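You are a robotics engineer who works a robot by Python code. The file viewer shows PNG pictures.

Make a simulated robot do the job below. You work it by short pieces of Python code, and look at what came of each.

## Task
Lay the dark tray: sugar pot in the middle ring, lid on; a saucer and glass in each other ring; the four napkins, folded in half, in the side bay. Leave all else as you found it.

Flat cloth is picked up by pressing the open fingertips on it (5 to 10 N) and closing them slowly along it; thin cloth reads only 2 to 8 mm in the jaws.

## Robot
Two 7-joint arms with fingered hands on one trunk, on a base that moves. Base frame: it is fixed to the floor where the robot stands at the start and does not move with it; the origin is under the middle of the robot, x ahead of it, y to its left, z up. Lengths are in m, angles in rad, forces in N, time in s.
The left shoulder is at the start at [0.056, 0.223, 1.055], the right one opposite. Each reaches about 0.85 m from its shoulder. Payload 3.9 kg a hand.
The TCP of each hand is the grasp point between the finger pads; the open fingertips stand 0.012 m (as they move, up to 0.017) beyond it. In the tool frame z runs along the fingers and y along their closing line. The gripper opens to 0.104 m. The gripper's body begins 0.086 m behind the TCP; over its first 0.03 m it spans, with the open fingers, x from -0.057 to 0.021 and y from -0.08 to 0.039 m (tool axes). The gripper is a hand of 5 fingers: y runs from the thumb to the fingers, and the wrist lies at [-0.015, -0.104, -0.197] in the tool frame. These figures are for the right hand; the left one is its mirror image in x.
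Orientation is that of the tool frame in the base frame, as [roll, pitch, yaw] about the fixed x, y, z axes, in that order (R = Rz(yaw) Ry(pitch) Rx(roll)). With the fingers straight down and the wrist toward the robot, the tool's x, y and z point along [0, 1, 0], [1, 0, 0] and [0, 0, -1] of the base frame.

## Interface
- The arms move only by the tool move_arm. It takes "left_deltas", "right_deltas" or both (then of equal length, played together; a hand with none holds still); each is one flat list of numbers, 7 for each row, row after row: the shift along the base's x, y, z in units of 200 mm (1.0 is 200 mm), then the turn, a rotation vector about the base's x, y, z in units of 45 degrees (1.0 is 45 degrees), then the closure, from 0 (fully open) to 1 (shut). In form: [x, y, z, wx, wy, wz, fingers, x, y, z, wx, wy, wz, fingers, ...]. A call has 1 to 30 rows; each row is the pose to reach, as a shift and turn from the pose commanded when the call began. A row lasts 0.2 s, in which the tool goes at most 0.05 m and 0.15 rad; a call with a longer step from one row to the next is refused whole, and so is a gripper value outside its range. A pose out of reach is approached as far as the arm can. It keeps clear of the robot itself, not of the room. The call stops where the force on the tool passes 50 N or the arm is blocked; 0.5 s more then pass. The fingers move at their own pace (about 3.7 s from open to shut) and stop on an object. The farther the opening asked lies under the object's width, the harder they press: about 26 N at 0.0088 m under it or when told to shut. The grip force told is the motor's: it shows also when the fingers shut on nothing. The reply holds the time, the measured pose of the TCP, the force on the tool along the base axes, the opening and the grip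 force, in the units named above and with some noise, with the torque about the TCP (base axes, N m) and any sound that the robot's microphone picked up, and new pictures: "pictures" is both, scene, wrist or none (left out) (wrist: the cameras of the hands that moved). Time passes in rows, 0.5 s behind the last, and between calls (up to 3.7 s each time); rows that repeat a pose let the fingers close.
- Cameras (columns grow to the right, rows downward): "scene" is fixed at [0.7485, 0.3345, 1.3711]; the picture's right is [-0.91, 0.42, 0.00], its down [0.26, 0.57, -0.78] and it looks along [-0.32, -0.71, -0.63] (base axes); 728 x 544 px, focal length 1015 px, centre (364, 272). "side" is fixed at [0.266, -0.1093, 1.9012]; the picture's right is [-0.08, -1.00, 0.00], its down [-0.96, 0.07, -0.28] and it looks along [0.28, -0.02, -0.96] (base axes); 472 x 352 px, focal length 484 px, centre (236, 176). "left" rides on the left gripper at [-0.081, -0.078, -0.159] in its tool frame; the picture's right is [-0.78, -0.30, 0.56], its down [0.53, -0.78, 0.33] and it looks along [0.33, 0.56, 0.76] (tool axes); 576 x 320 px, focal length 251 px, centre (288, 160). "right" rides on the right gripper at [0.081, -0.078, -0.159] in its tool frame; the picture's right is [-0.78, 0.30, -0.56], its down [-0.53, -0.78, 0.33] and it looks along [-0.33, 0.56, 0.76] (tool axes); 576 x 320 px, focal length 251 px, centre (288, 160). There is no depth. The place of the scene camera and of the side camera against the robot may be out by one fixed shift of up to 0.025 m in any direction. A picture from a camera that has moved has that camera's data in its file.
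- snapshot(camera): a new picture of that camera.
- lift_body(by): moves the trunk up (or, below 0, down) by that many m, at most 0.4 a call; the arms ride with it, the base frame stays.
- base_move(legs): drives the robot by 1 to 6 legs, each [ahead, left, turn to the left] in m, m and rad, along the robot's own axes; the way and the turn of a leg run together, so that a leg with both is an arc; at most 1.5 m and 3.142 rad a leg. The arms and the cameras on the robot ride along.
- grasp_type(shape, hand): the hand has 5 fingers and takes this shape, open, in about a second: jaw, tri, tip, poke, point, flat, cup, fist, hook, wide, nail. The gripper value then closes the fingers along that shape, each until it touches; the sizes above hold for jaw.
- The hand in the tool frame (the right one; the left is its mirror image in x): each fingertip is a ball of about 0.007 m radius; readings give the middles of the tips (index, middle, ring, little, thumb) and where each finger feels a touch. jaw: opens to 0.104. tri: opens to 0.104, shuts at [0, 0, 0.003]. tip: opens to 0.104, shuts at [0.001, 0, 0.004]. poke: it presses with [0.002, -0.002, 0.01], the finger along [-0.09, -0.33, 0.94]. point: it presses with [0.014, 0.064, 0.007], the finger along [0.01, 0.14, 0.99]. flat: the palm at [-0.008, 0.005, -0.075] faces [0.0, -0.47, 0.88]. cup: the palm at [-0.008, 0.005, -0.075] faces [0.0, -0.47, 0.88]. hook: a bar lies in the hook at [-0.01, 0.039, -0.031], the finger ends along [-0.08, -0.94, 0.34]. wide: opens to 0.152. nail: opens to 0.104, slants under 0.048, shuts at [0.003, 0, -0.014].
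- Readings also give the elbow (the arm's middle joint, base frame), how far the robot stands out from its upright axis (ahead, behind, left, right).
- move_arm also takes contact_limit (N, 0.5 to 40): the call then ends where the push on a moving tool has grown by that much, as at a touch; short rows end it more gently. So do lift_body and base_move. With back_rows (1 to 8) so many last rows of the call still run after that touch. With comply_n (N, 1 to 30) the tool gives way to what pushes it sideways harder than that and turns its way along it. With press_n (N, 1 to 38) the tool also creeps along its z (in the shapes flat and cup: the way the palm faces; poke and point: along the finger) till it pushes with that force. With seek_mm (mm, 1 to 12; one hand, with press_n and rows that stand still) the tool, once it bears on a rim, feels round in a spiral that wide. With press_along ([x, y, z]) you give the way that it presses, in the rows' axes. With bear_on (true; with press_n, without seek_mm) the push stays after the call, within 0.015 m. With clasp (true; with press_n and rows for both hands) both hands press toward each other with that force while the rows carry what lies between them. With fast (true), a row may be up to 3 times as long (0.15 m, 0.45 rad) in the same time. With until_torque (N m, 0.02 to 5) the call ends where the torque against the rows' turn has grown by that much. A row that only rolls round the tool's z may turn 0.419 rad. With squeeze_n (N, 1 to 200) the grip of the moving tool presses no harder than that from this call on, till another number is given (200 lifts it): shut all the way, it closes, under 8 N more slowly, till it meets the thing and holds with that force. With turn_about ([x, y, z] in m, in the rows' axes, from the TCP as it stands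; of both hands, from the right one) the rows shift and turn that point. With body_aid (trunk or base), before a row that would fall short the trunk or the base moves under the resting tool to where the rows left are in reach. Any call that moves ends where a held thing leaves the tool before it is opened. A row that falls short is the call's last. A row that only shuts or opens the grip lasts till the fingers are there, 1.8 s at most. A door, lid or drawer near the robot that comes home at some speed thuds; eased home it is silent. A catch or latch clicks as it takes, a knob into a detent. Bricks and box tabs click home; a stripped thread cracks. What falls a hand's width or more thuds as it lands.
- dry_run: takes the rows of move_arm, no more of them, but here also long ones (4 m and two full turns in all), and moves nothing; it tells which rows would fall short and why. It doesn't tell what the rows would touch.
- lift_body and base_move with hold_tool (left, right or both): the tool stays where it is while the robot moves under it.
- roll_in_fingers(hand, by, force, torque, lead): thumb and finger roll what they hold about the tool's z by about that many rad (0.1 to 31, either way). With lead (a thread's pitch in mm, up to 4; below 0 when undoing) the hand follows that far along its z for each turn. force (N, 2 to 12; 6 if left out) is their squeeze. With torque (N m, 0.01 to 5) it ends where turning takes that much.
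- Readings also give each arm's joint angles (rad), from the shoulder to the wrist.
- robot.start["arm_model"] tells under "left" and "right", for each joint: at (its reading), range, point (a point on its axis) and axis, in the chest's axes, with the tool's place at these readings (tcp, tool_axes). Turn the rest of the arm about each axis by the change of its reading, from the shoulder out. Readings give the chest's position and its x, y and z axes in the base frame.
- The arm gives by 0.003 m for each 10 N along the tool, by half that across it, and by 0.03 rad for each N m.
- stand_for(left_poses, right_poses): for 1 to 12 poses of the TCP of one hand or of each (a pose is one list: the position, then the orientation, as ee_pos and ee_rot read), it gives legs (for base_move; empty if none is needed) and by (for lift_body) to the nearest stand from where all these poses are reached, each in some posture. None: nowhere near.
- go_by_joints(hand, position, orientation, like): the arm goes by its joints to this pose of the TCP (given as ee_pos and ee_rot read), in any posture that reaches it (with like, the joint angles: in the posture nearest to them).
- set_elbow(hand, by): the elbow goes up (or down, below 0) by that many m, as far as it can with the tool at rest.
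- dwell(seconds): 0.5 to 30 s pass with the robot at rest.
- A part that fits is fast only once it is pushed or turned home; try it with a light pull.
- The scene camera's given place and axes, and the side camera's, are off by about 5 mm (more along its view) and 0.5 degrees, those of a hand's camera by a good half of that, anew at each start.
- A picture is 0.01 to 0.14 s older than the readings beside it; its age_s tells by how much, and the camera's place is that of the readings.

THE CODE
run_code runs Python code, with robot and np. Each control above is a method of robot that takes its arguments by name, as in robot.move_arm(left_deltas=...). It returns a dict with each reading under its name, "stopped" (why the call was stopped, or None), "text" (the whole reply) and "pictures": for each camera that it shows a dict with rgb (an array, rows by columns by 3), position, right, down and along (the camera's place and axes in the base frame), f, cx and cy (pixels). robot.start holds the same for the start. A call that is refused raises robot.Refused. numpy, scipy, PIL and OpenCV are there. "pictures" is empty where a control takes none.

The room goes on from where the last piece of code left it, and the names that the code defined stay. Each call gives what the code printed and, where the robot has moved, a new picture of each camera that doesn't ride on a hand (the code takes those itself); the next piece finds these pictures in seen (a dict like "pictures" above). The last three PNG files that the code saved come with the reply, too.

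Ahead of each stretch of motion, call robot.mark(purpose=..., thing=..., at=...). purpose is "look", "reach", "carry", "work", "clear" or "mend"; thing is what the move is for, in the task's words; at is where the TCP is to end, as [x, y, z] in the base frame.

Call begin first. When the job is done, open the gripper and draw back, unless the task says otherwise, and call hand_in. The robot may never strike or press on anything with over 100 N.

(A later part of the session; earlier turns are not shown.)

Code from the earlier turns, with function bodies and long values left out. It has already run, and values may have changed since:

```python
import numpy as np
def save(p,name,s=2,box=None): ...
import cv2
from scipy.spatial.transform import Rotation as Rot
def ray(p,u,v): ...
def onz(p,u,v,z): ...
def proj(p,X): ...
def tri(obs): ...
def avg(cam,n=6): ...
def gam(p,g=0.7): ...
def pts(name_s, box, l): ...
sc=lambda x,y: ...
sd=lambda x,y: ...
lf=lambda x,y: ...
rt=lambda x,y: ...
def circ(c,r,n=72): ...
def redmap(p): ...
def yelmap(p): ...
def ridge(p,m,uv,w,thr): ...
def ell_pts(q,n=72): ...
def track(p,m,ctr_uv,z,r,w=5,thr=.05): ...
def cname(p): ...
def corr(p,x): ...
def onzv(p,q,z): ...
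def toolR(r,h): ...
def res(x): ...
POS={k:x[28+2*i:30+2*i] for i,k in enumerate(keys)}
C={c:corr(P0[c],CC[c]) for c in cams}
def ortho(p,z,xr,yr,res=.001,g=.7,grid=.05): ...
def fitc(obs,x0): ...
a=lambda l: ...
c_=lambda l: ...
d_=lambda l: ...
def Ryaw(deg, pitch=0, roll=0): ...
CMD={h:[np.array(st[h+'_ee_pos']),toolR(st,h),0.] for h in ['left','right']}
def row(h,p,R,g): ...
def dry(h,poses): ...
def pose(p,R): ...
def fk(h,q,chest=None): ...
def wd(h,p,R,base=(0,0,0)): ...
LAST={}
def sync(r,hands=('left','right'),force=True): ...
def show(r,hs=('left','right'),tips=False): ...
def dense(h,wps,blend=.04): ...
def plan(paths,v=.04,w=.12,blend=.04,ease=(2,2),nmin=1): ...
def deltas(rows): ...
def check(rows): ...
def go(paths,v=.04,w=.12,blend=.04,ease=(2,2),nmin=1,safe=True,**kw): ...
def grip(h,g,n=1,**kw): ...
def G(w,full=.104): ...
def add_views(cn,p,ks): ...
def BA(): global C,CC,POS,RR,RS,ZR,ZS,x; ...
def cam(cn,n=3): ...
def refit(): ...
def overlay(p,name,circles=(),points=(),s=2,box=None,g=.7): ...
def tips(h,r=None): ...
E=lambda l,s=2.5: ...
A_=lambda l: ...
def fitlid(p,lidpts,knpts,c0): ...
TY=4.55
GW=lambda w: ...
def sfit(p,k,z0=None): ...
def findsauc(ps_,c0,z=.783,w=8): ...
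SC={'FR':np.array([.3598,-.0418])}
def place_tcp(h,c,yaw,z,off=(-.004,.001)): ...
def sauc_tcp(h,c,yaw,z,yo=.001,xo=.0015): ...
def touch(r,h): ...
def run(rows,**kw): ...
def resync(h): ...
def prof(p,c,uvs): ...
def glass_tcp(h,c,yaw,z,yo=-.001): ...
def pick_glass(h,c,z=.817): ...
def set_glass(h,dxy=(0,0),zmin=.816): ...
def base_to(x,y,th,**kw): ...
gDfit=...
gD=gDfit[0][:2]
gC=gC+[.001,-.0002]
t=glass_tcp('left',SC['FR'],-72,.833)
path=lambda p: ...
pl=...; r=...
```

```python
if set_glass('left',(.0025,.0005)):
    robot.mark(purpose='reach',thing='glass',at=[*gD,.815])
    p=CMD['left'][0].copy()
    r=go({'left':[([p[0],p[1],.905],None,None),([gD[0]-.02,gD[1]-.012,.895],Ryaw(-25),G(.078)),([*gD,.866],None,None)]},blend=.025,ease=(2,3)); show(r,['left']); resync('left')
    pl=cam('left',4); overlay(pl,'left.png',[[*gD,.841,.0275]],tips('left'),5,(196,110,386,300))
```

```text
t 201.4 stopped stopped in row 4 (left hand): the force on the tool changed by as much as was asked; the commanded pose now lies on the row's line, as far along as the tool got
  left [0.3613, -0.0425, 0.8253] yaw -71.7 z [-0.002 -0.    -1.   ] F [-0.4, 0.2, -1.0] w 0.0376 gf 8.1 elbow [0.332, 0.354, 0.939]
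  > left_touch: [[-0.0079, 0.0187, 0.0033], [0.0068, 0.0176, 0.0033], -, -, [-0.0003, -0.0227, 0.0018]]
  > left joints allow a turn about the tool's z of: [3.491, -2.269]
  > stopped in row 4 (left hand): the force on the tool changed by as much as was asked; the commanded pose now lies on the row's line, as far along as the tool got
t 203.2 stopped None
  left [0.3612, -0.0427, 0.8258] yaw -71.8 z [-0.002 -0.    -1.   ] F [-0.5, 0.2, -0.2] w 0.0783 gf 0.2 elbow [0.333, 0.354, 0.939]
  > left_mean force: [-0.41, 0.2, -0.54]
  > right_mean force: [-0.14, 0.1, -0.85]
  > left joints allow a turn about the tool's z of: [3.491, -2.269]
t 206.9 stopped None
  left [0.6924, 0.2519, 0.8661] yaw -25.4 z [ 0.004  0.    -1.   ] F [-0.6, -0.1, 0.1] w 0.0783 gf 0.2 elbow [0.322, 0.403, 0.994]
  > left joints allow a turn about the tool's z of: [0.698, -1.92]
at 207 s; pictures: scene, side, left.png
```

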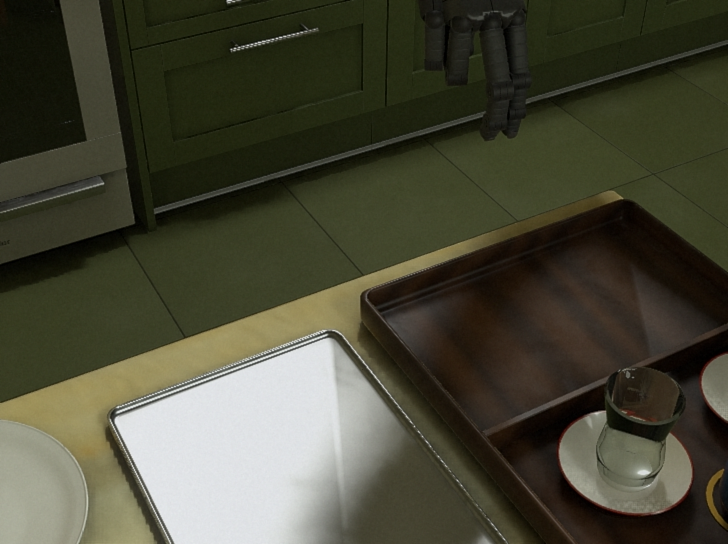

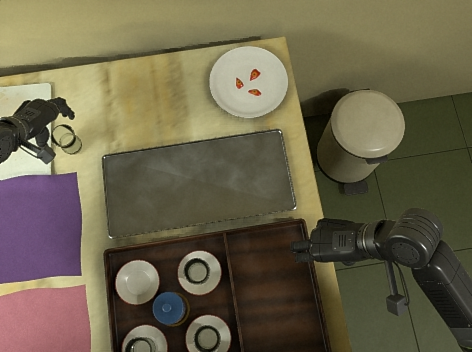

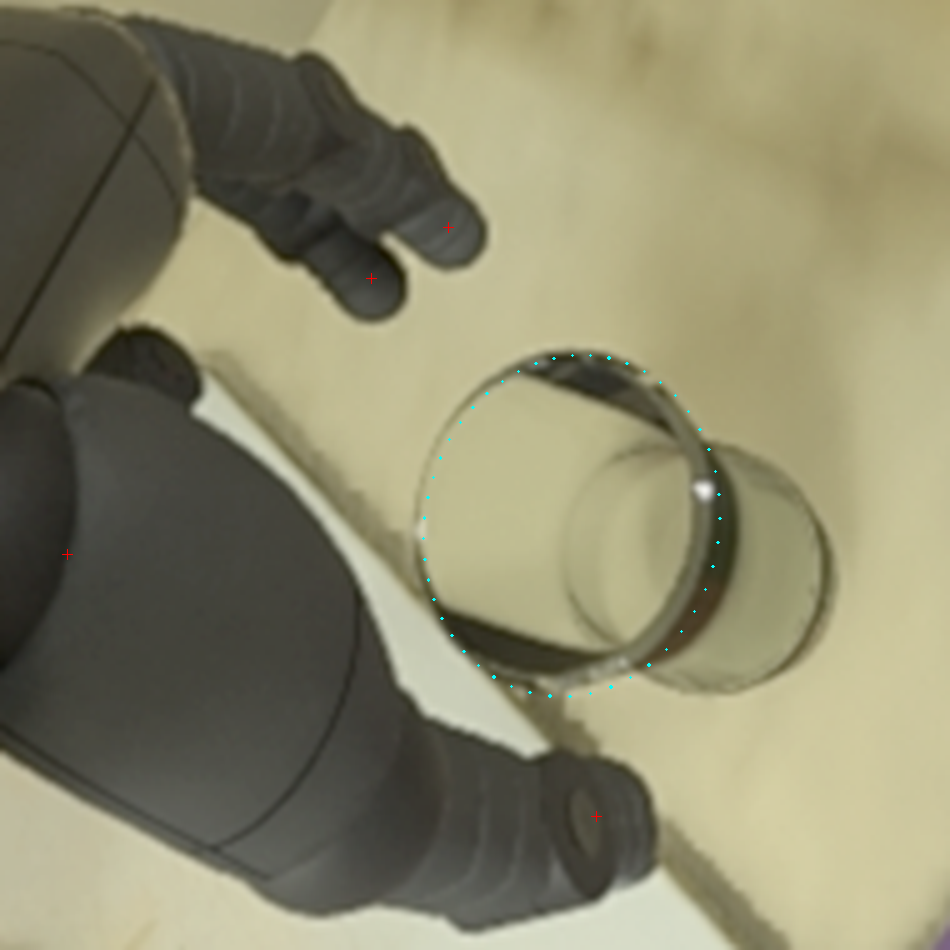

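```python
gD=gD+[.0008,0]
t=glass_tcp('left',SC['FL']+[.0015,0],-85,.833)
path=lambda p:[([p[0],p[1],.872],None,None),([t[0]+.003,t[1]+.002,.875],Ryaw(-85),None),(t,None,None)]
print(check(plan({'left':path(gD)})))
if pick_glass('left',gD,.815):
    robot.mark(purpose='carry',thing='glass',at=[*SC['FL'],.824])
    p=CMD['left'][0].copy()
    r=go({'left':path(p)},v=.034,blend=.04,ease=(4,4)); show(r,['left'],True); resync('left')
    pl=cam('left',4); z=r['left_ee_pos'][2]
    overlay(pl,'left.png',[[*SC['FL'],.8435+z-.8173,.0275],[*SC['FL'],.78+z-.8173,.024],[*SC['FL'],.783,.0502]],tips('left'),5,(196,120,396,320))
    print(findsauc([pl],SC['FL'],.783),SC['FL'])
```

```text
(13, ['every row is in reach'])
t 208.2 stopped None
  left [0.6927, 0.2521, 0.8153] yaw -25.3 z [ 0.005  0.001 -1.   ] F [-0.4, 0.4, -0.2] w 0.0741 gf 0.2 elbow [0.316, 0.404, 0.974]
  > left joints allow a turn about the tool's z of: [0.698, -1.92]
t 209.9 stopped None
  left [0.6927, 0.2519, 0.8147] yaw -25.3 z [ 0.005  0.001 -1.   ] F [-0.3, 0.3, -0.1] w 0.0376 gf 7.8 elbow [0.316, 0.404, 0.974]
   tips [[-0.0076, 0.0238, 0.0045], [0.0096, 0.0245, 0.0041], [0.0247, -0.0071, -0.0609], [0.0357, -0.0073, -0.0667], [0.0001, -0.0283, 0.0033]]
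  > left_mean force: [-0.35, 0.37, -0.16]
  > left_touch: [[-0.0075, 0.0178, 0.0031], [0.0082, 0.0185, 0.0024], -, -, [-0.0003, -0.0225, 0.0018]]
  > right_mean force: [-0.05, -0.05, -0.78]
  > left joints allow a turn about the tool's z of: [0.698, -1.92]
t 213.8 stopped None
  left [0.3513, 0.0972, 0.8333] yaw -84.6 z [-0.     0.004 -1.   ] F [-0.3, 0.3, -0.9] w 0.0369 gf 8.0 elbow [0.243, 0.473, 0.954]
   tips [[-0.0076, 0.0238, 0.0045], [0.009, 0.0228, 0.0034], [0.0252, -0.0036, -0.0662], [0.037, -0.0048, -0.0711], [0.0001, -0.0283, 0.0033]]
  > left_touch: [[-0.0079, 0.0192, 0.0033], [0.0079, 0.0181, 0.0028], -, -, [-0.0019, -0.0237, 0.0021]]
  > left joints allow a turn about the tool's z of: [3.316, -0.698]
[(53, array([0.3516, 0.098 , 0.0503]), np.float64(0.0001))] [0.3505 0.0983]
at 214 s; pictures: scene, side, left.png
```

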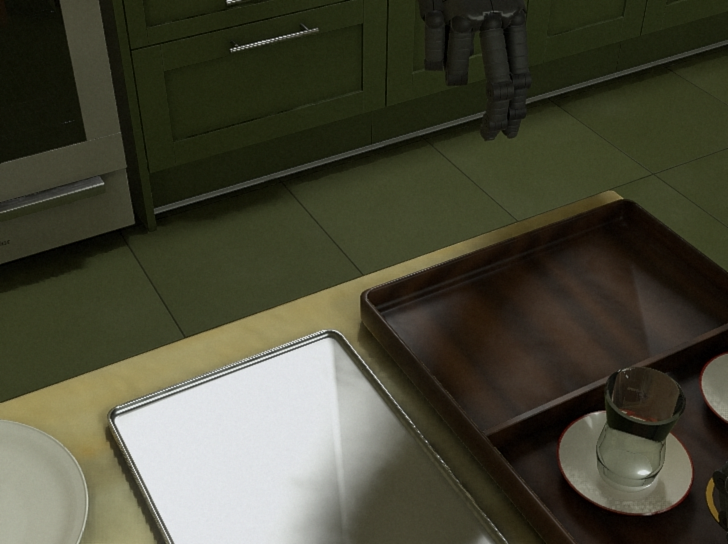

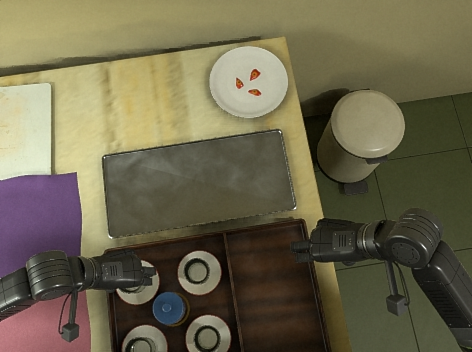

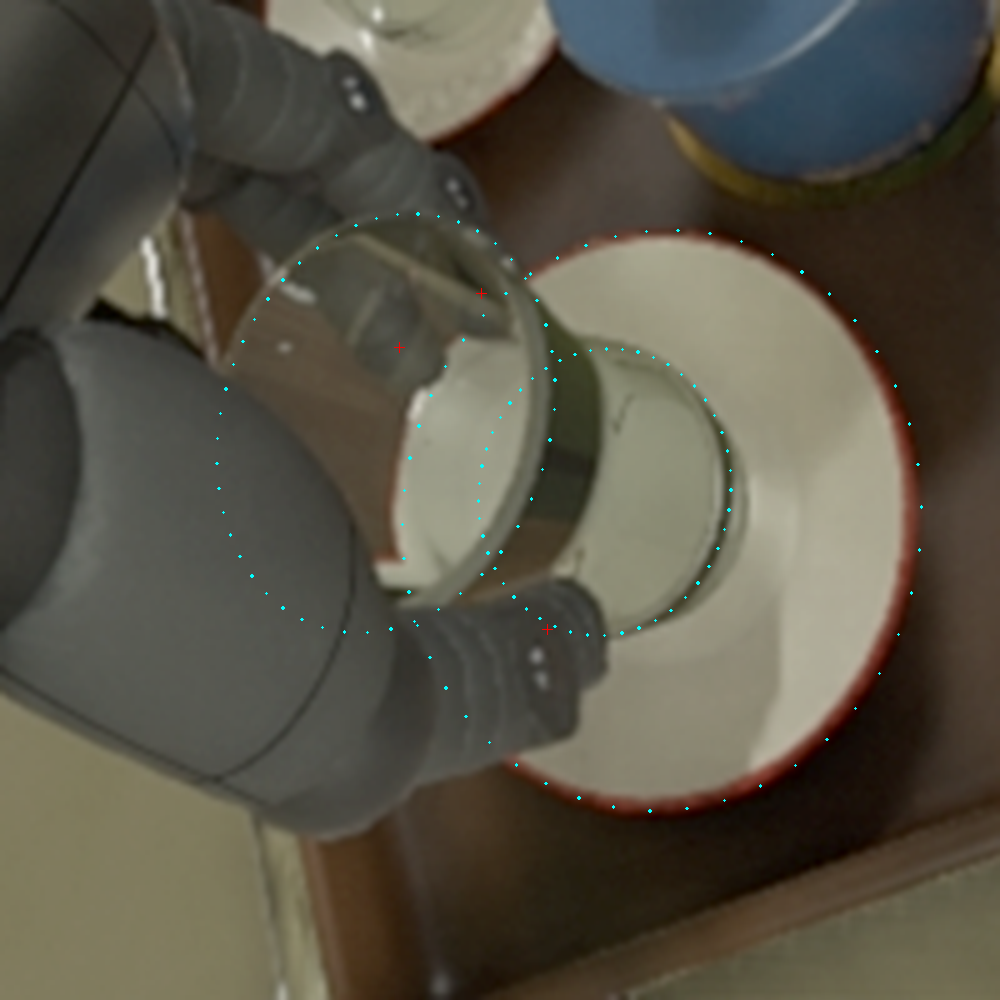

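```python
if set_glass('left',(0,.0005)):
    robot.mark(purpose='reach',thing='napkins',at=[.33,.42,.98])
    p=CMD['left'][0].copy()
    r=go({'left':[([p[0],p[1],.905],None,None),([.33,.45,.99],Ryaw(-70),None)]},blend=.025,ease=(2,3)); show(r,['left']); resync('left')
    pl=cam('left',4); save(gam(pl),'left.png',2)
    pd=cam('side',6); ortho(pd,.762,(.1,.7),(-.4,.5),.0007).save('o.png')
    ortho(pl,.762,(.0,.75),(.0,.8),.0008).save('o2.png')
```

```text
t 215.2 stopped stopped in row 4 (left hand): the force on the tool changed by as much as was asked; the commanded pose now lies on the row's line, as far along as the tool got
  left [0.3518, 0.0976, 0.8242] yaw -84.6 z [-0.     0.004 -1.   ] F [-0.3, 0.0, -0.1] w 0.0372 gf 7.8 elbow [0.24, 0.474, 0.95]
  > left_touch: [[-0.0081, 0.0178, 0.0018], [0.007, 0.0179, 0.0032], -, -, [-0.0008, -0.0236, 0.002]]
  > left joints allow a turn about the tool's z of: [3.316, -0.698]
  > stopped in row 4 (left hand): the force on the tool changed by as much as was asked; the commanded pose now lies on the row's line, as far along as the tool got
t 216.9 stopped None
  left [0.3517, 0.0974, 0.8243] yaw -84.6 z [-0.     0.004 -1.   ] F [-0.3, 0.0, -0.2] w 0.0768 gf 0.1 elbow [0.24, 0.473, 0.95]
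  > left_mean force: [-0.25, 0.03, -0.14]
  > right_mean force: [0.31, -0.28, -0.87]
  > left joints allow a turn about the tool's z of: [3.316, -0.698]
t 220.9 stopped None
  left [0.33, 0.449, 0.9893] yaw -70.2 z [ 0.006 -0.004 -1.   ] F [-0.2, 0.1, -0.4] w 0.0768 gf 0.1 elbow [0.02, 0.548, 1.09]
  > left joints allow a turn about the tool's z of: [0.524, -4.189]
at 221 s; pictures: scene, side, left.png, o.png, o2.png
```

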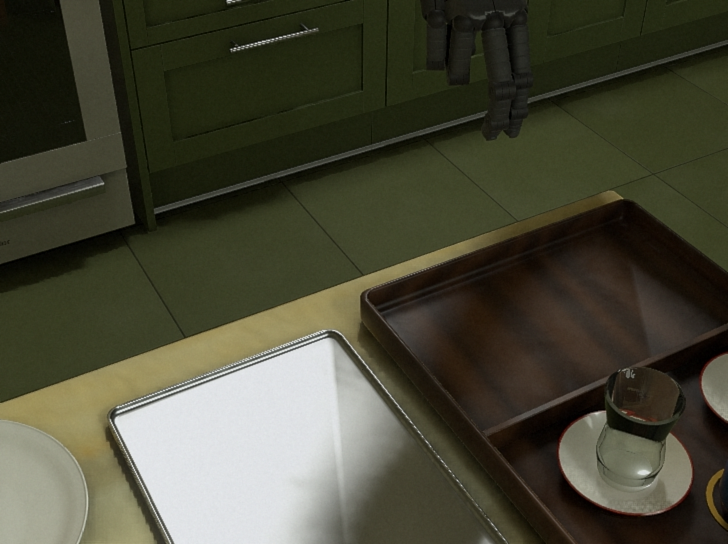

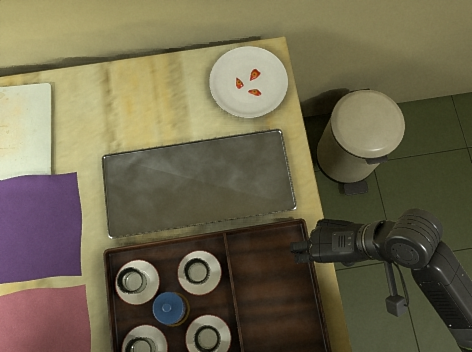

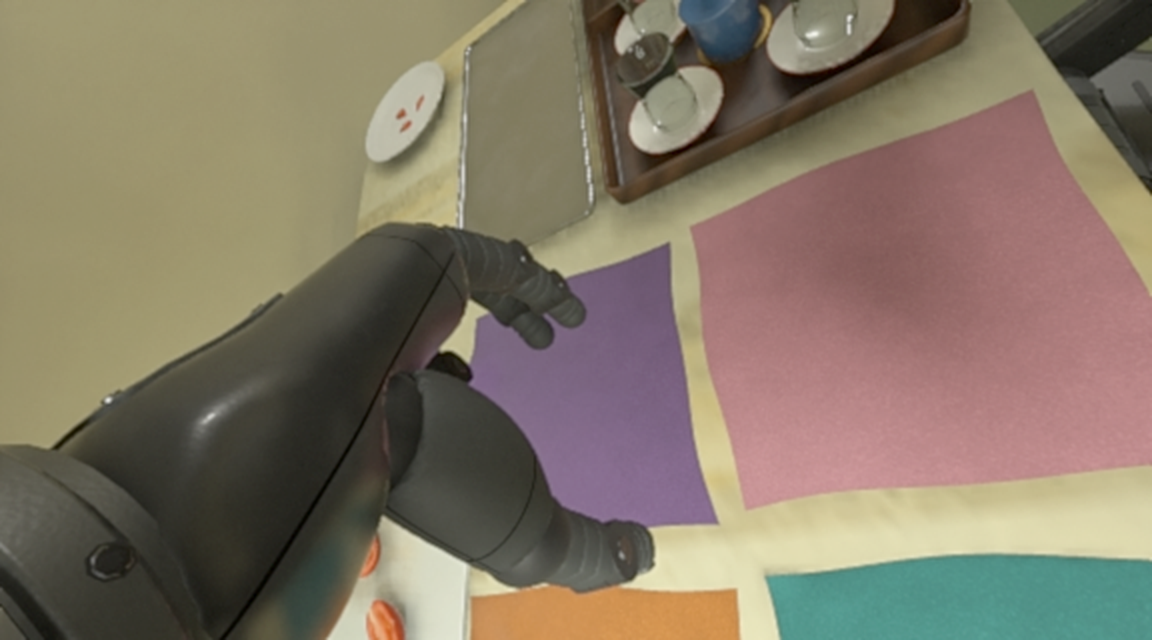

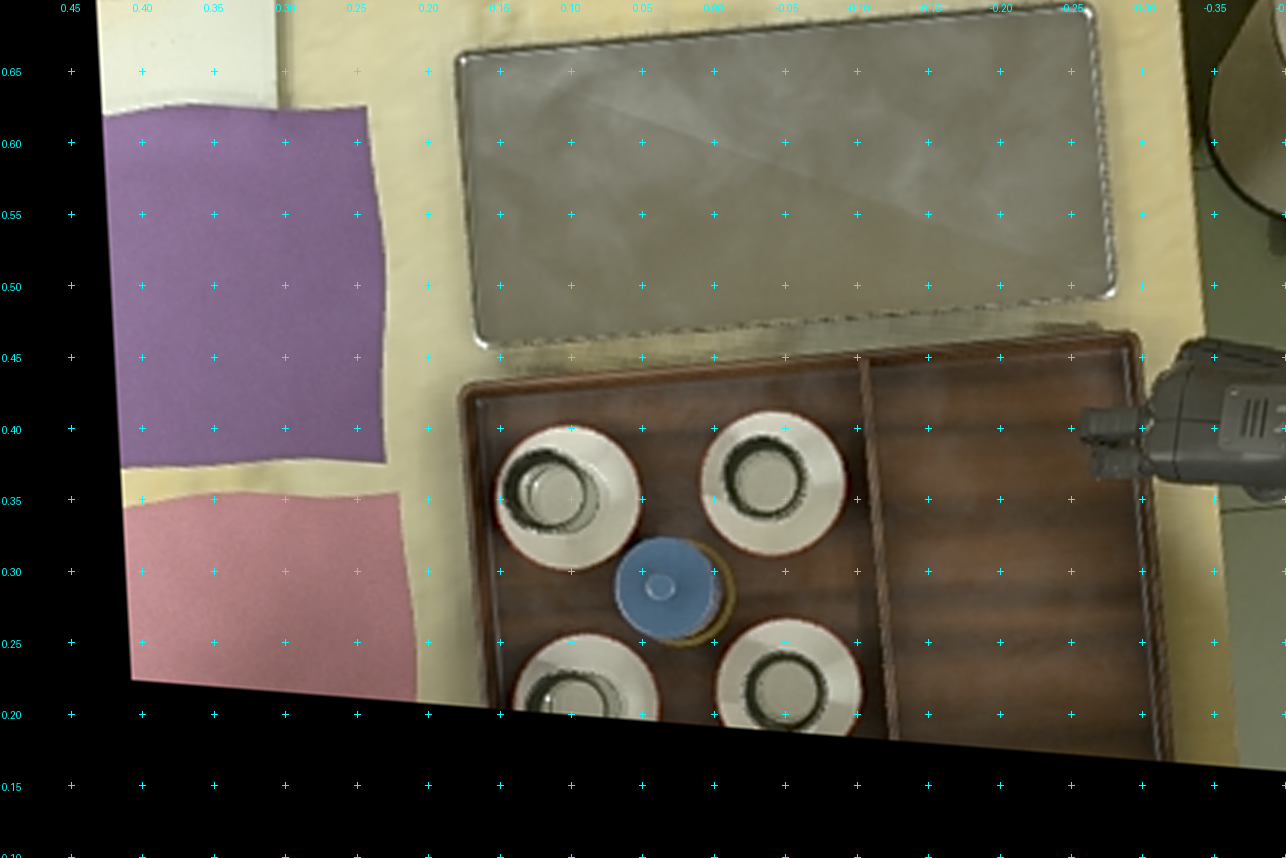

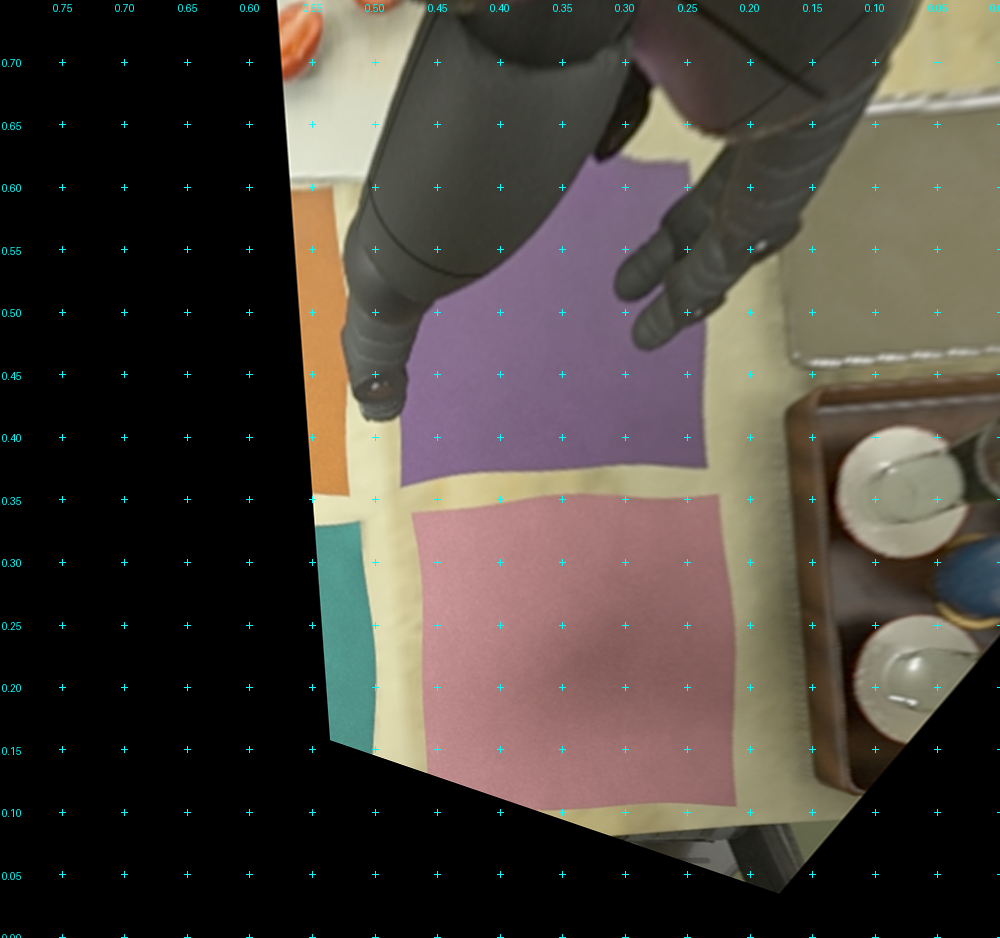

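```python
def orthoarr(p,z,xr,yr,res=.001):
    xs=np.arange(xr[1],xr[0],-res); ys=np.arange(yr[1],yr[0],-res)
    X,Y=np.meshgrid(xs,ys,indexing='ij'); W=np.stack([X,Y,np.full_like(X,z)],-1)
    uv=proj(p,W); w=(W-p['position'])@p['along']; uv[w<=0]=-10
    return cv2.remap(p['rgb'],np.float32(uv[...,0]-.5),np.float32(uv[...,1]-.5),cv2.INTER_LINEAR),xs,ys
def cmask(im,col):
    a=im.astype(float)+1; R,Gc,B=a[...,0],a[...,1],a[...,2]
    if col=='pink': m=(R/Gc>1.28)&(B/Gc>.85)&(R/B>1.2)&(R>50)
    if col=='purple': m=(B/Gc>1.2)&(R/Gc>1.08)&(B>40)
    if col=='teal': m=(Gc/R>1.35)&(B/R>1.2)&(Gc>45)
    if col=='orange': m=(R/Gc>1.4)&(Gc/B>1.35)&(R>110)
    return m
def edges(p,col,xq,xr,yr,z=.762):
    im,xs,ys=orthoarr(p,z,xr,yr); m=cmask(im,col); out=[]
    for x_ in xq:
        i=np.argmin(abs(xs-x_)); j=np.where(m[i])[0]
        out.append((round(x_,3),)+((ys[j.max()].round(4),ys[j.min()].round(4),((ys[j.max()]+ys[j.min()])/2).round(4)) if len(j) else ()))
    for o in out: print('  ',*o)
edges(pl,'pink',[.335,.31,.28,.25,.22,.19,.16,.145,.13],(.05,.4),(.17,.5))
im,xs,ys=orthoarr(pl,.762,(.05,.4),(.17,.5)); m=cmask(im,'pink'); j=np.argmin(abs(ys-.34)); i=np.where(m[:,j])[0]; print('x span',xs[i.max()],xs[i.min()])
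U=np.array([np.cos(np.radians(TY)),np.sin(np.radians(TY))]); V=np.array([-U[1],U[0]])
def T2(u,v): return POS['rM']+u*U+v*V
def toT(p): d=np.array(p[:2])-POS['rM']; return np.array([d@U,d@V])
ps=cam('scene',4)
for nm,(u,v) in dict(inner_far_right=(737/2,592/2),inner_near_right=(1250/2,407/2),div_far=(968/2,864/2)).items(): print(nm,toT(onz(ps,u,v,.79)).round(4))
print('floor corners',toT(onz(ps,765/2,628/2,.765)).round(4),toT(onz(ps,1246/2,447/2,.765)).round(4))
for b in [(-.14,.07,.078),(-.13,.05,.078),(-.12,.07,.078),(-.12,.05,.0)]:
    print(b,wd('left',[.147,.336,.77],Ryaw(-87),b),wd('right',[.307,.343,.77],Ryaw(93),b),wd('left',[*T2(-.08,-.25),.78],Ryaw(-85.5),b),wd('right',[*T2(.08,-.25),.78],Ryaw(94.5),b))
```

```text
0.335 0.226 0.47 0.348
   0.31 0.223 0.465 0.344
   0.28 0.218 0.462 0.34
   0.25 0.214 0.461 0.3375
   0.22 0.214 0.462 0.338
   0.19 0.216 0.461 0.3385
   0.16 0.216 0.459 0.3375
   0.145 0.216 0.458 0.337
   0.13 0.215 0.454 0.3345
x span 0.10399999999999976 0.354
inner_far_right [ 0.1487 -0.32  ]
inner_near_right [-0.1424 -0.3224]
div_far [ 0.1494 -0.139 ]
floor corners [ 0.1353 -0.318 ] [-0.1448 -0.3221]
(-0.14, 0.07, 0.078) 0.308 0.56 0.546 0.512
(-0.13, 0.05, 0.078) 0.31 0.567 0.524 0.496
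(-0.12, 0.07, 0.078) 0.292 0.546 0.534 0.493
(-0.12, 0.05, 0.0) 0.291 0.576 0.504 0.501
at 221 s; pictures: none, as the robot has not moved
```

```python
NP={'near':np.array([.149,.3368]),'far':np.array([.309,.3425])}; NY=2.5
robot.mark(purpose='reach',thing='pink napkin',at=[*NP['near'],.773])
r=base_to(-.13,.06,.078); show(r)
W0=.052
rows=plan({'left':[([*NP['near'],.88],Ryaw(NY-90),G(W0)),([*NP['near'],.80],None,None)],
           'right':[([.31,.05,.96],Ryaw(88),G(.065)),([NP['far'][0],.30,.93],Ryaw(NY+90),G(W0)),([*NP['far'],.80],None,None)]},blend=.05,ease=(2,3))
print(check(rows))
```

```text
base [-0.126, 0.0615, 0.077] None
t 222.7 stopped None
  left [0.1681, 0.5351, 0.9897] yaw -65.8 z [ 0.005 -0.005 -1.   ] F [-0.2, 0.2, -0.1] w 0.0768 gf 0.1 elbow [-0.147, 0.61, 1.091]
  right [0.2526, -0.203, 0.9609] yaw 85.0 z [ 0.002 -0.004 -1.   ] F [0.3, -0.1, -0.7] w 0.0794 gf 0.0 elbow [0.034, -0.472, 1.037]
(19, ['every row is in reach'])
at 223 s; pictures: scene, side
```

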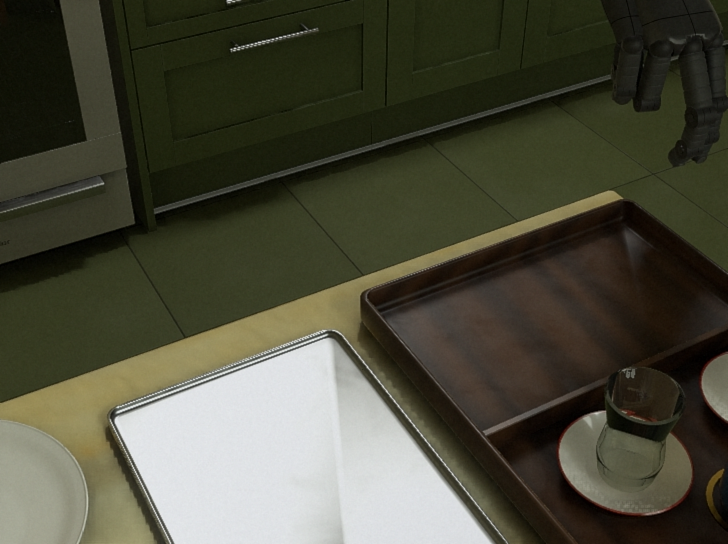

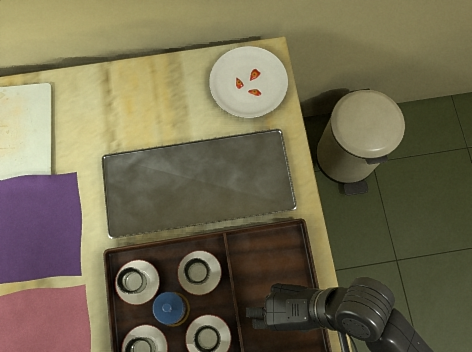

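```python
r=go({'left':[([NP['near'][0],.36,.90],Ryaw(NY-90),G(W0)),([*NP['near'],.86],None,None)],
           'right':[([.31,.05,.96],Ryaw(88),G(.065)),([NP['far'][0],.30,.93],Ryaw(NY+90),G(W0)),([*NP['far'],.86],None,None)]},blend=.05,ease=(2,3)); show(r,tips=True); resync('left'); resync('right')
pl=cam('left',4); pr=cam('right',4)
line=[[*(NP['near']+(NP['far']-NP['near'])*k),.762] for k in (-.28,0,.5,1,1.28)]
overlay(pl,'left.png',[],line,2); overlay(pr,'right.png',[],line,2)
ortho(pr,.762,(-.05,.75),(.1,.9),.0008).save('o2.png')
```

```text
t 227.4 stopped None
  left [0.1497, 0.3366, 0.8599] yaw -87.4 z [-0.     0.002 -1.   ] F [-0.3, 0.4, -0.1] w 0.0517 gf 0.0 elbow [-0.086, 0.617, 1.051]
   tips [[-0.009, 0.0328, 0.0042], [0.009, 0.033, 0.0041], [0.0247, -0.0074, -0.0562], [0.0358, -0.0077, -0.0622], [-0.0003, -0.0338, 0.0032]]
  right [0.3113, 0.3406, 0.8597] yaw 92.3 z [-0.004  0.001 -1.   ] F [0.2, 0.2, -0.6] w 0.0517 gf 0.0 elbow [0.259, -0.06, 1.038]
   tips [[0.0092, 0.0323, 0.0041], [-0.0092, 0.0326, 0.0037], [-0.0254, -0.0068, -0.0552], [-0.0365, -0.008, -0.0625], [0.0005, -0.0344, 0.0031]]
  > left joints allow a turn about the tool's z of: [2.967, -0.524]
  > right joints allow a turn about the tool's z of: [1.396, -0.524]
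at 227 s; pictures: scene, side, left.png, right.png, o2.png
```

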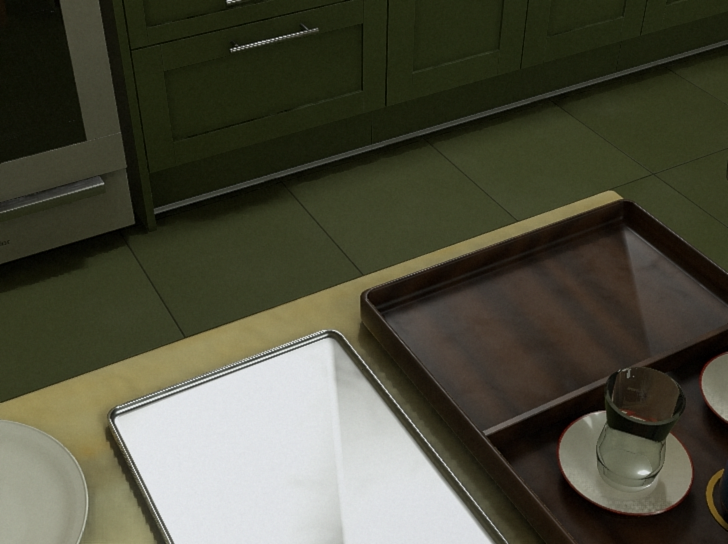

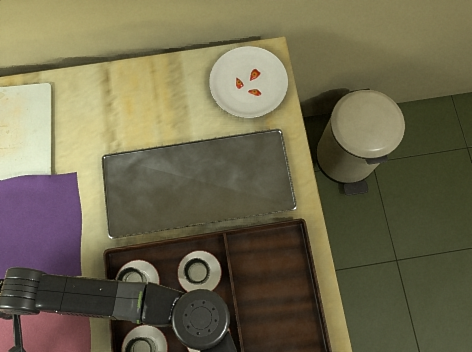

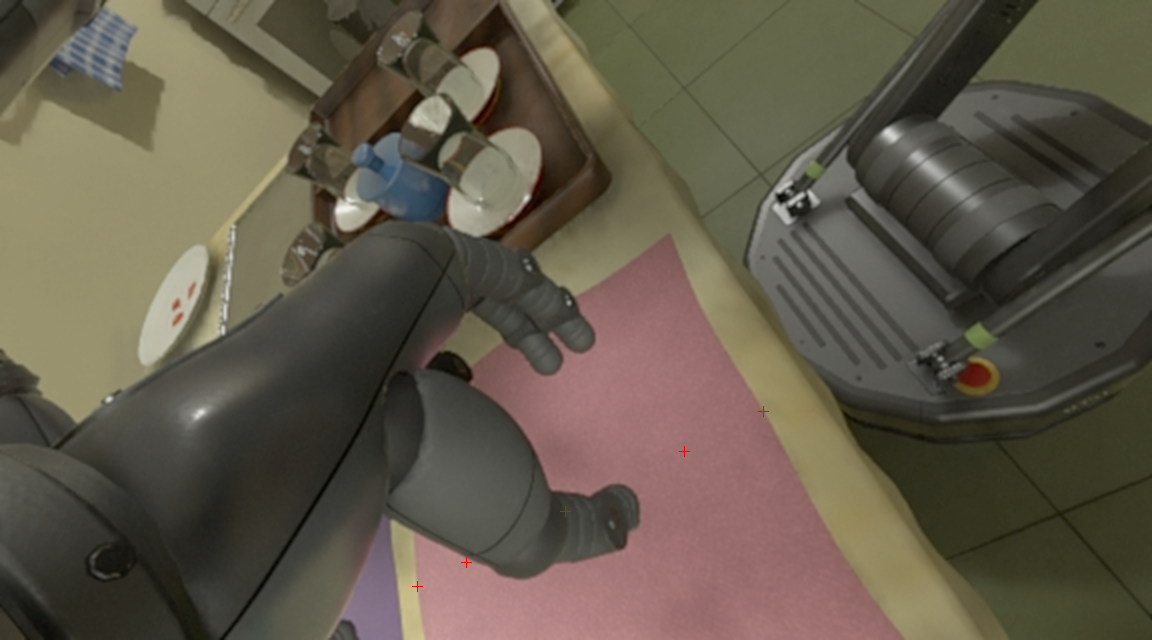

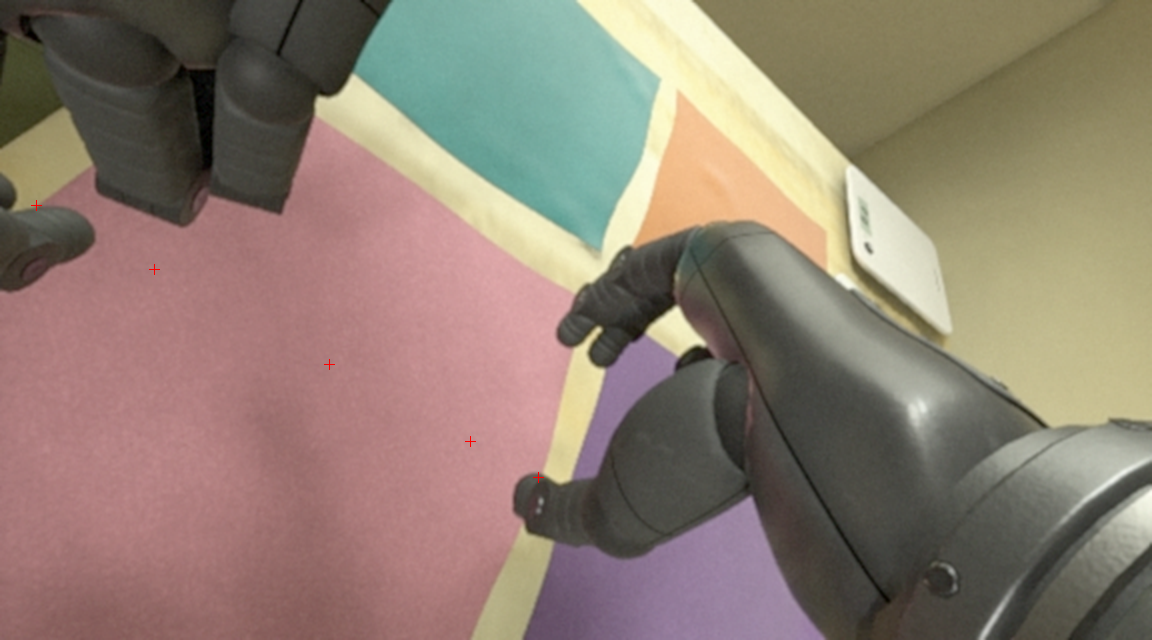

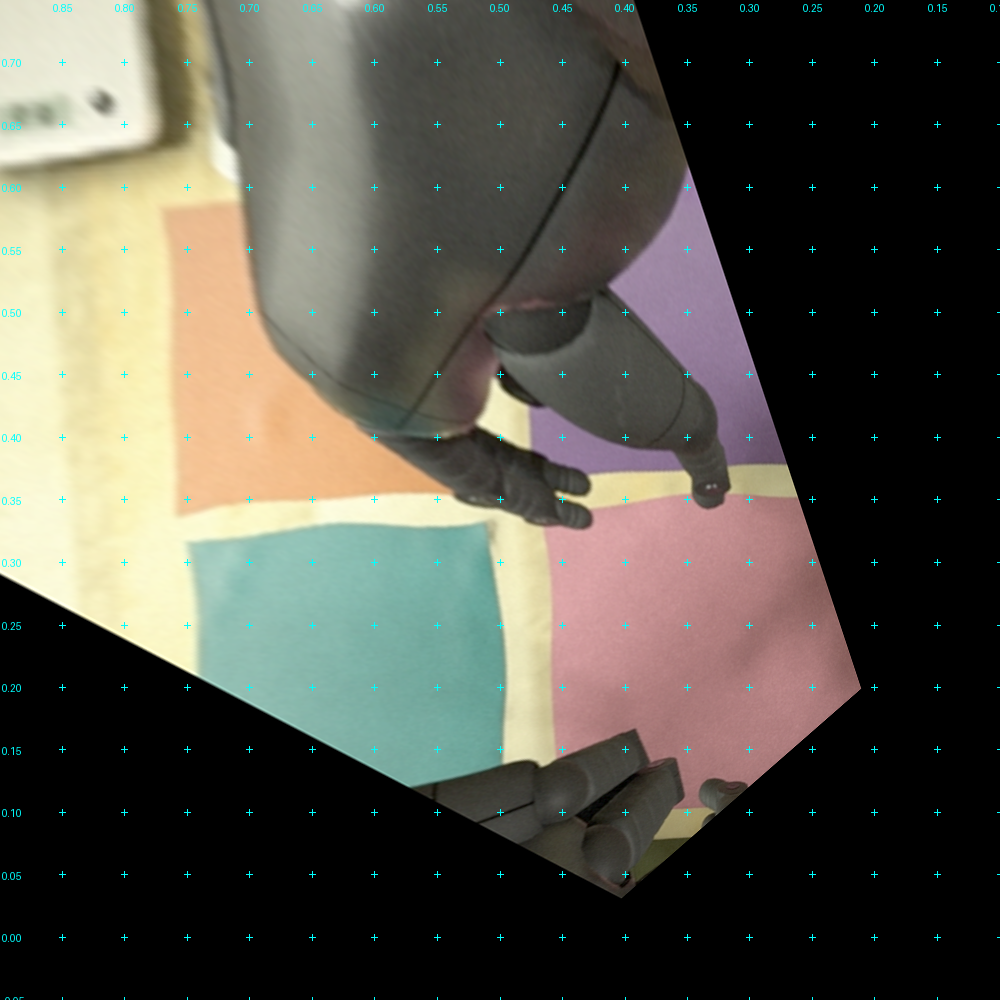

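```python
def pinch(NP,yaw,W0,press=7,z=.777):
    r=go({'left':[([*NP['left'],z],Ryaw(yaw-90),G(W0))],'right':[([*NP['right'],z],Ryaw(yaw+90),G(W0))]},v=.025,ease=(1,3)); show(r)
    gs=[G(W0)]*4+list(np.linspace(G(W0),1,14)[1:])+[1]*3
    r=run({h:[(CMD[h][0],CMD[h][1],g) for g in gs] for h in ('left','right')},press_n=press,squeeze_n=200); show(r,tips=True)
    return r
NP={'left':np.array([.149,.336]),'right':np.array([.309,.3415])}
r=pinch(NP,NY,W0)
pl=cam('left',3); pr=cam('right',3); save(gam(pl),'left.png',2); save(gam(pr),'right.png',2)
```

```text
t 229.1 stopped None
  left [0.1488, 0.3362, 0.7772] yaw -87.4 z [-0.     0.002 -1.   ] F [-0.2, 0.0, -0.3] w 0.0517 gf 0.0 elbow [-0.08, 0.616, 1.035]
  right [0.3082, 0.342, 0.7767] yaw 92.9 z [ 0.002 -0.003 -1.   ] F [0.2, 0.1, -0.7] w 0.0517 gf 0.1 elbow [0.253, -0.057, 0.993]
  > left joints allow a turn about the tool's z of: [3.142, -0.698]
  > right joints allow a turn about the tool's z of: [1.396, -0.524]
t 231.2 stopped stopped in row 7 (right hand): the held thing left the tool; the commanded pose is now the measured one
  left [0.149, 0.3347, 0.7713] yaw -87.4 z [-0.002 -0.011 -1.   ] F [-0.2, -0.7, 1.5] w 0.0277 gf 6.0 elbow [-0.079, 0.616, 1.033]
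   tips [[-0.0077, 0.0202, 0.0029], [0.0089, 0.0187, 0.002], [0.0249, -0.0075, -0.0631], [0.037, -0.0069, -0.0689], [-0.0004, -0.0161, 0.0018]]
  right [0.3081, 0.3447, 0.7723] yaw 92.9 z [ 0.002  0.004 -1.   ] F [0.1, 0.2, 3.1] w 0.0376 gf 0.0 elbow [0.251, -0.055, 0.989]
   tips [[0.0091, 0.0263, 0.0033], [-0.0093, 0.0266, 0.0044], [-0.0251, -0.0071, -0.0562], [-0.0353, -0.0084, -0.0627], [0.0004, -0.0262, 0.0031]]
  > left_mean force: [-0.41, 0.04, 4.27]
  > right_mean force: [0.3, 0.38, 4.52]
  > left joints allow a turn about the tool's z of: [3.142, -0.698]
  > right joints allow a turn about the tool's z of: [1.396, -0.524]
  > stopped in row 7 (right hand): the held thing left the tool; the commanded pose is now the measured one
at 232 s; pictures: scene, side, left.png, right.png
```

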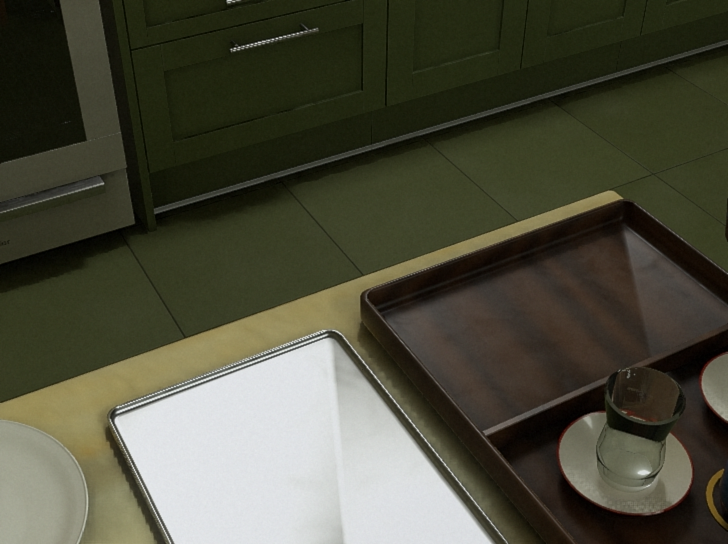

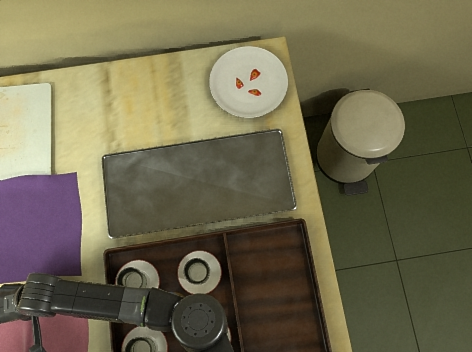

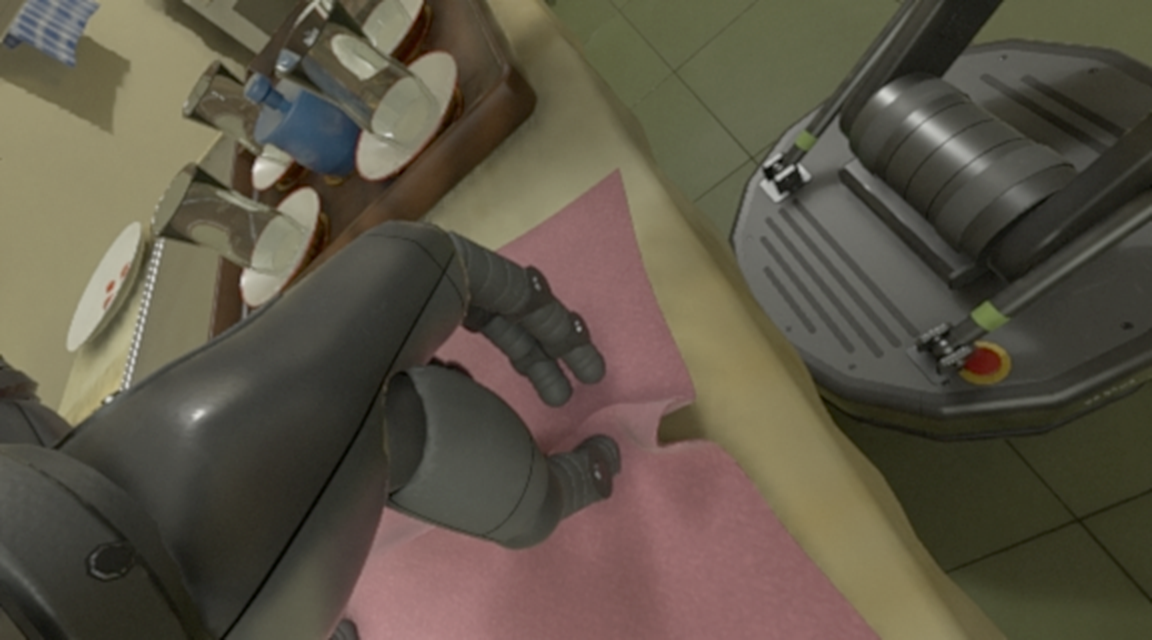

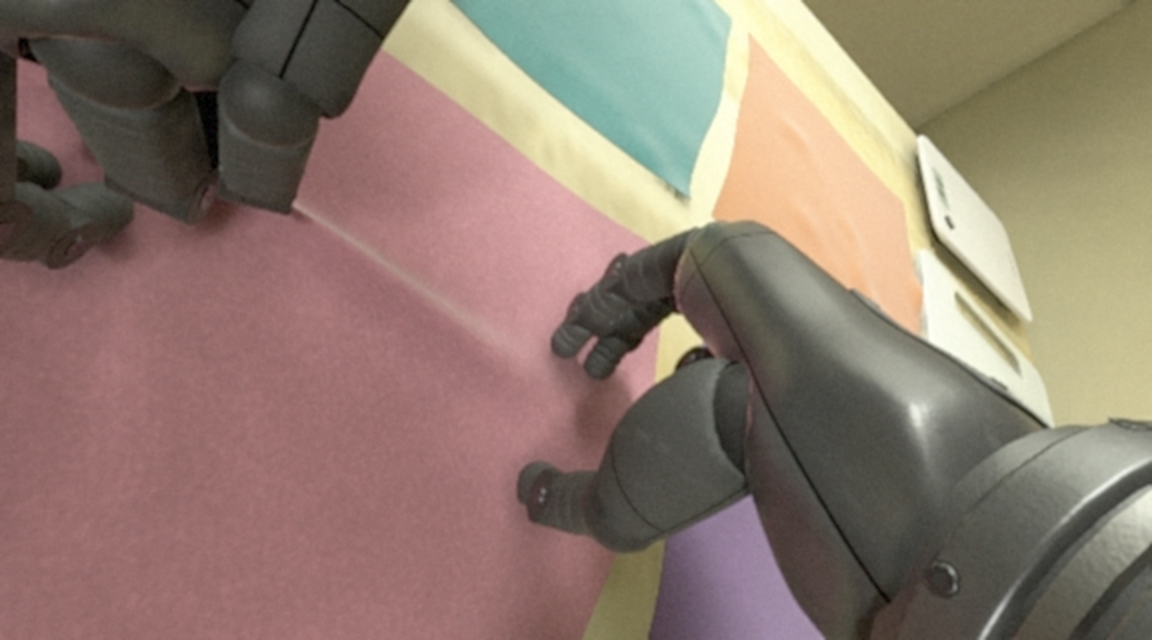

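```python
def close_press(W,press=7,still=4,n=12):
    rows={h:[(CMD[h][0],CMD[h][1],g) for g in [G(w)]*still+list(np.linspace(G(w),1,n+1)[1:])+[1]*3] for h,w in W.items()}
    r=run(rows,press_n=press); show(r,tips=True); return r
r=close_press({'left':.025,'right':.0376},press=8)
pl=cam('left',3); pr=cam('right',3); save(gam(pl),'left.png',3,(150,60,450,320)); save(gam(pr),'right.png',3,(100,40,400,320))
```

```text
t 233.1 stopped stopped in row 2 (right hand): the held thing left the tool; the commanded pose is now the measured one
  left [0.1493, 0.334, 0.7722] yaw -87.5 z [-0.002 -0.007 -1.   ] F [-0.5, -0.8, 2.0] w 0.0262 gf 0.1 elbow [-0.079, 0.616, 1.032]
   tips [[-0.009, 0.0207, 0.0037], [0.0086, 0.0195, 0.0041], [0.0248, -0.0069, -0.0558], [0.0372, -0.0076, -0.0622], [0.0005, -0.021, 0.004]]
  right [0.3076, 0.346, 0.7724] yaw 92.9 z [ 0.002  0.009 -1.   ] F [0.2, 1.5, 2.8] w 0.035 gf 0.1 elbow [0.251, -0.054, 0.988]
   tips [[0.0087, 0.0257, 0.0047], [-0.0087, 0.0255, 0.0035], [-0.025, -0.0088, -0.0561], [-0.0353, -0.0084, -0.0627], [0.0, -0.0262, 0.0037]]
  > left_mean force: [-0.3, -0.72, 8.79]
  > left_touch: [-, -, -, -, [-0.0043, -0.0254, 0.0116]]
  > right_mean force: [0.0, 2.13, 4.0]
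  > left joints allow a turn about the tool's z of: [3.142, -0.698]
  > right joints allow a turn about the tool's z of: [1.396, -0.524]
  > stopped in row 2 (right hand): the held thing left the tool; the commanded pose is now the measured one
at 233 s; pictures: scene, side, left.png, right.png
```

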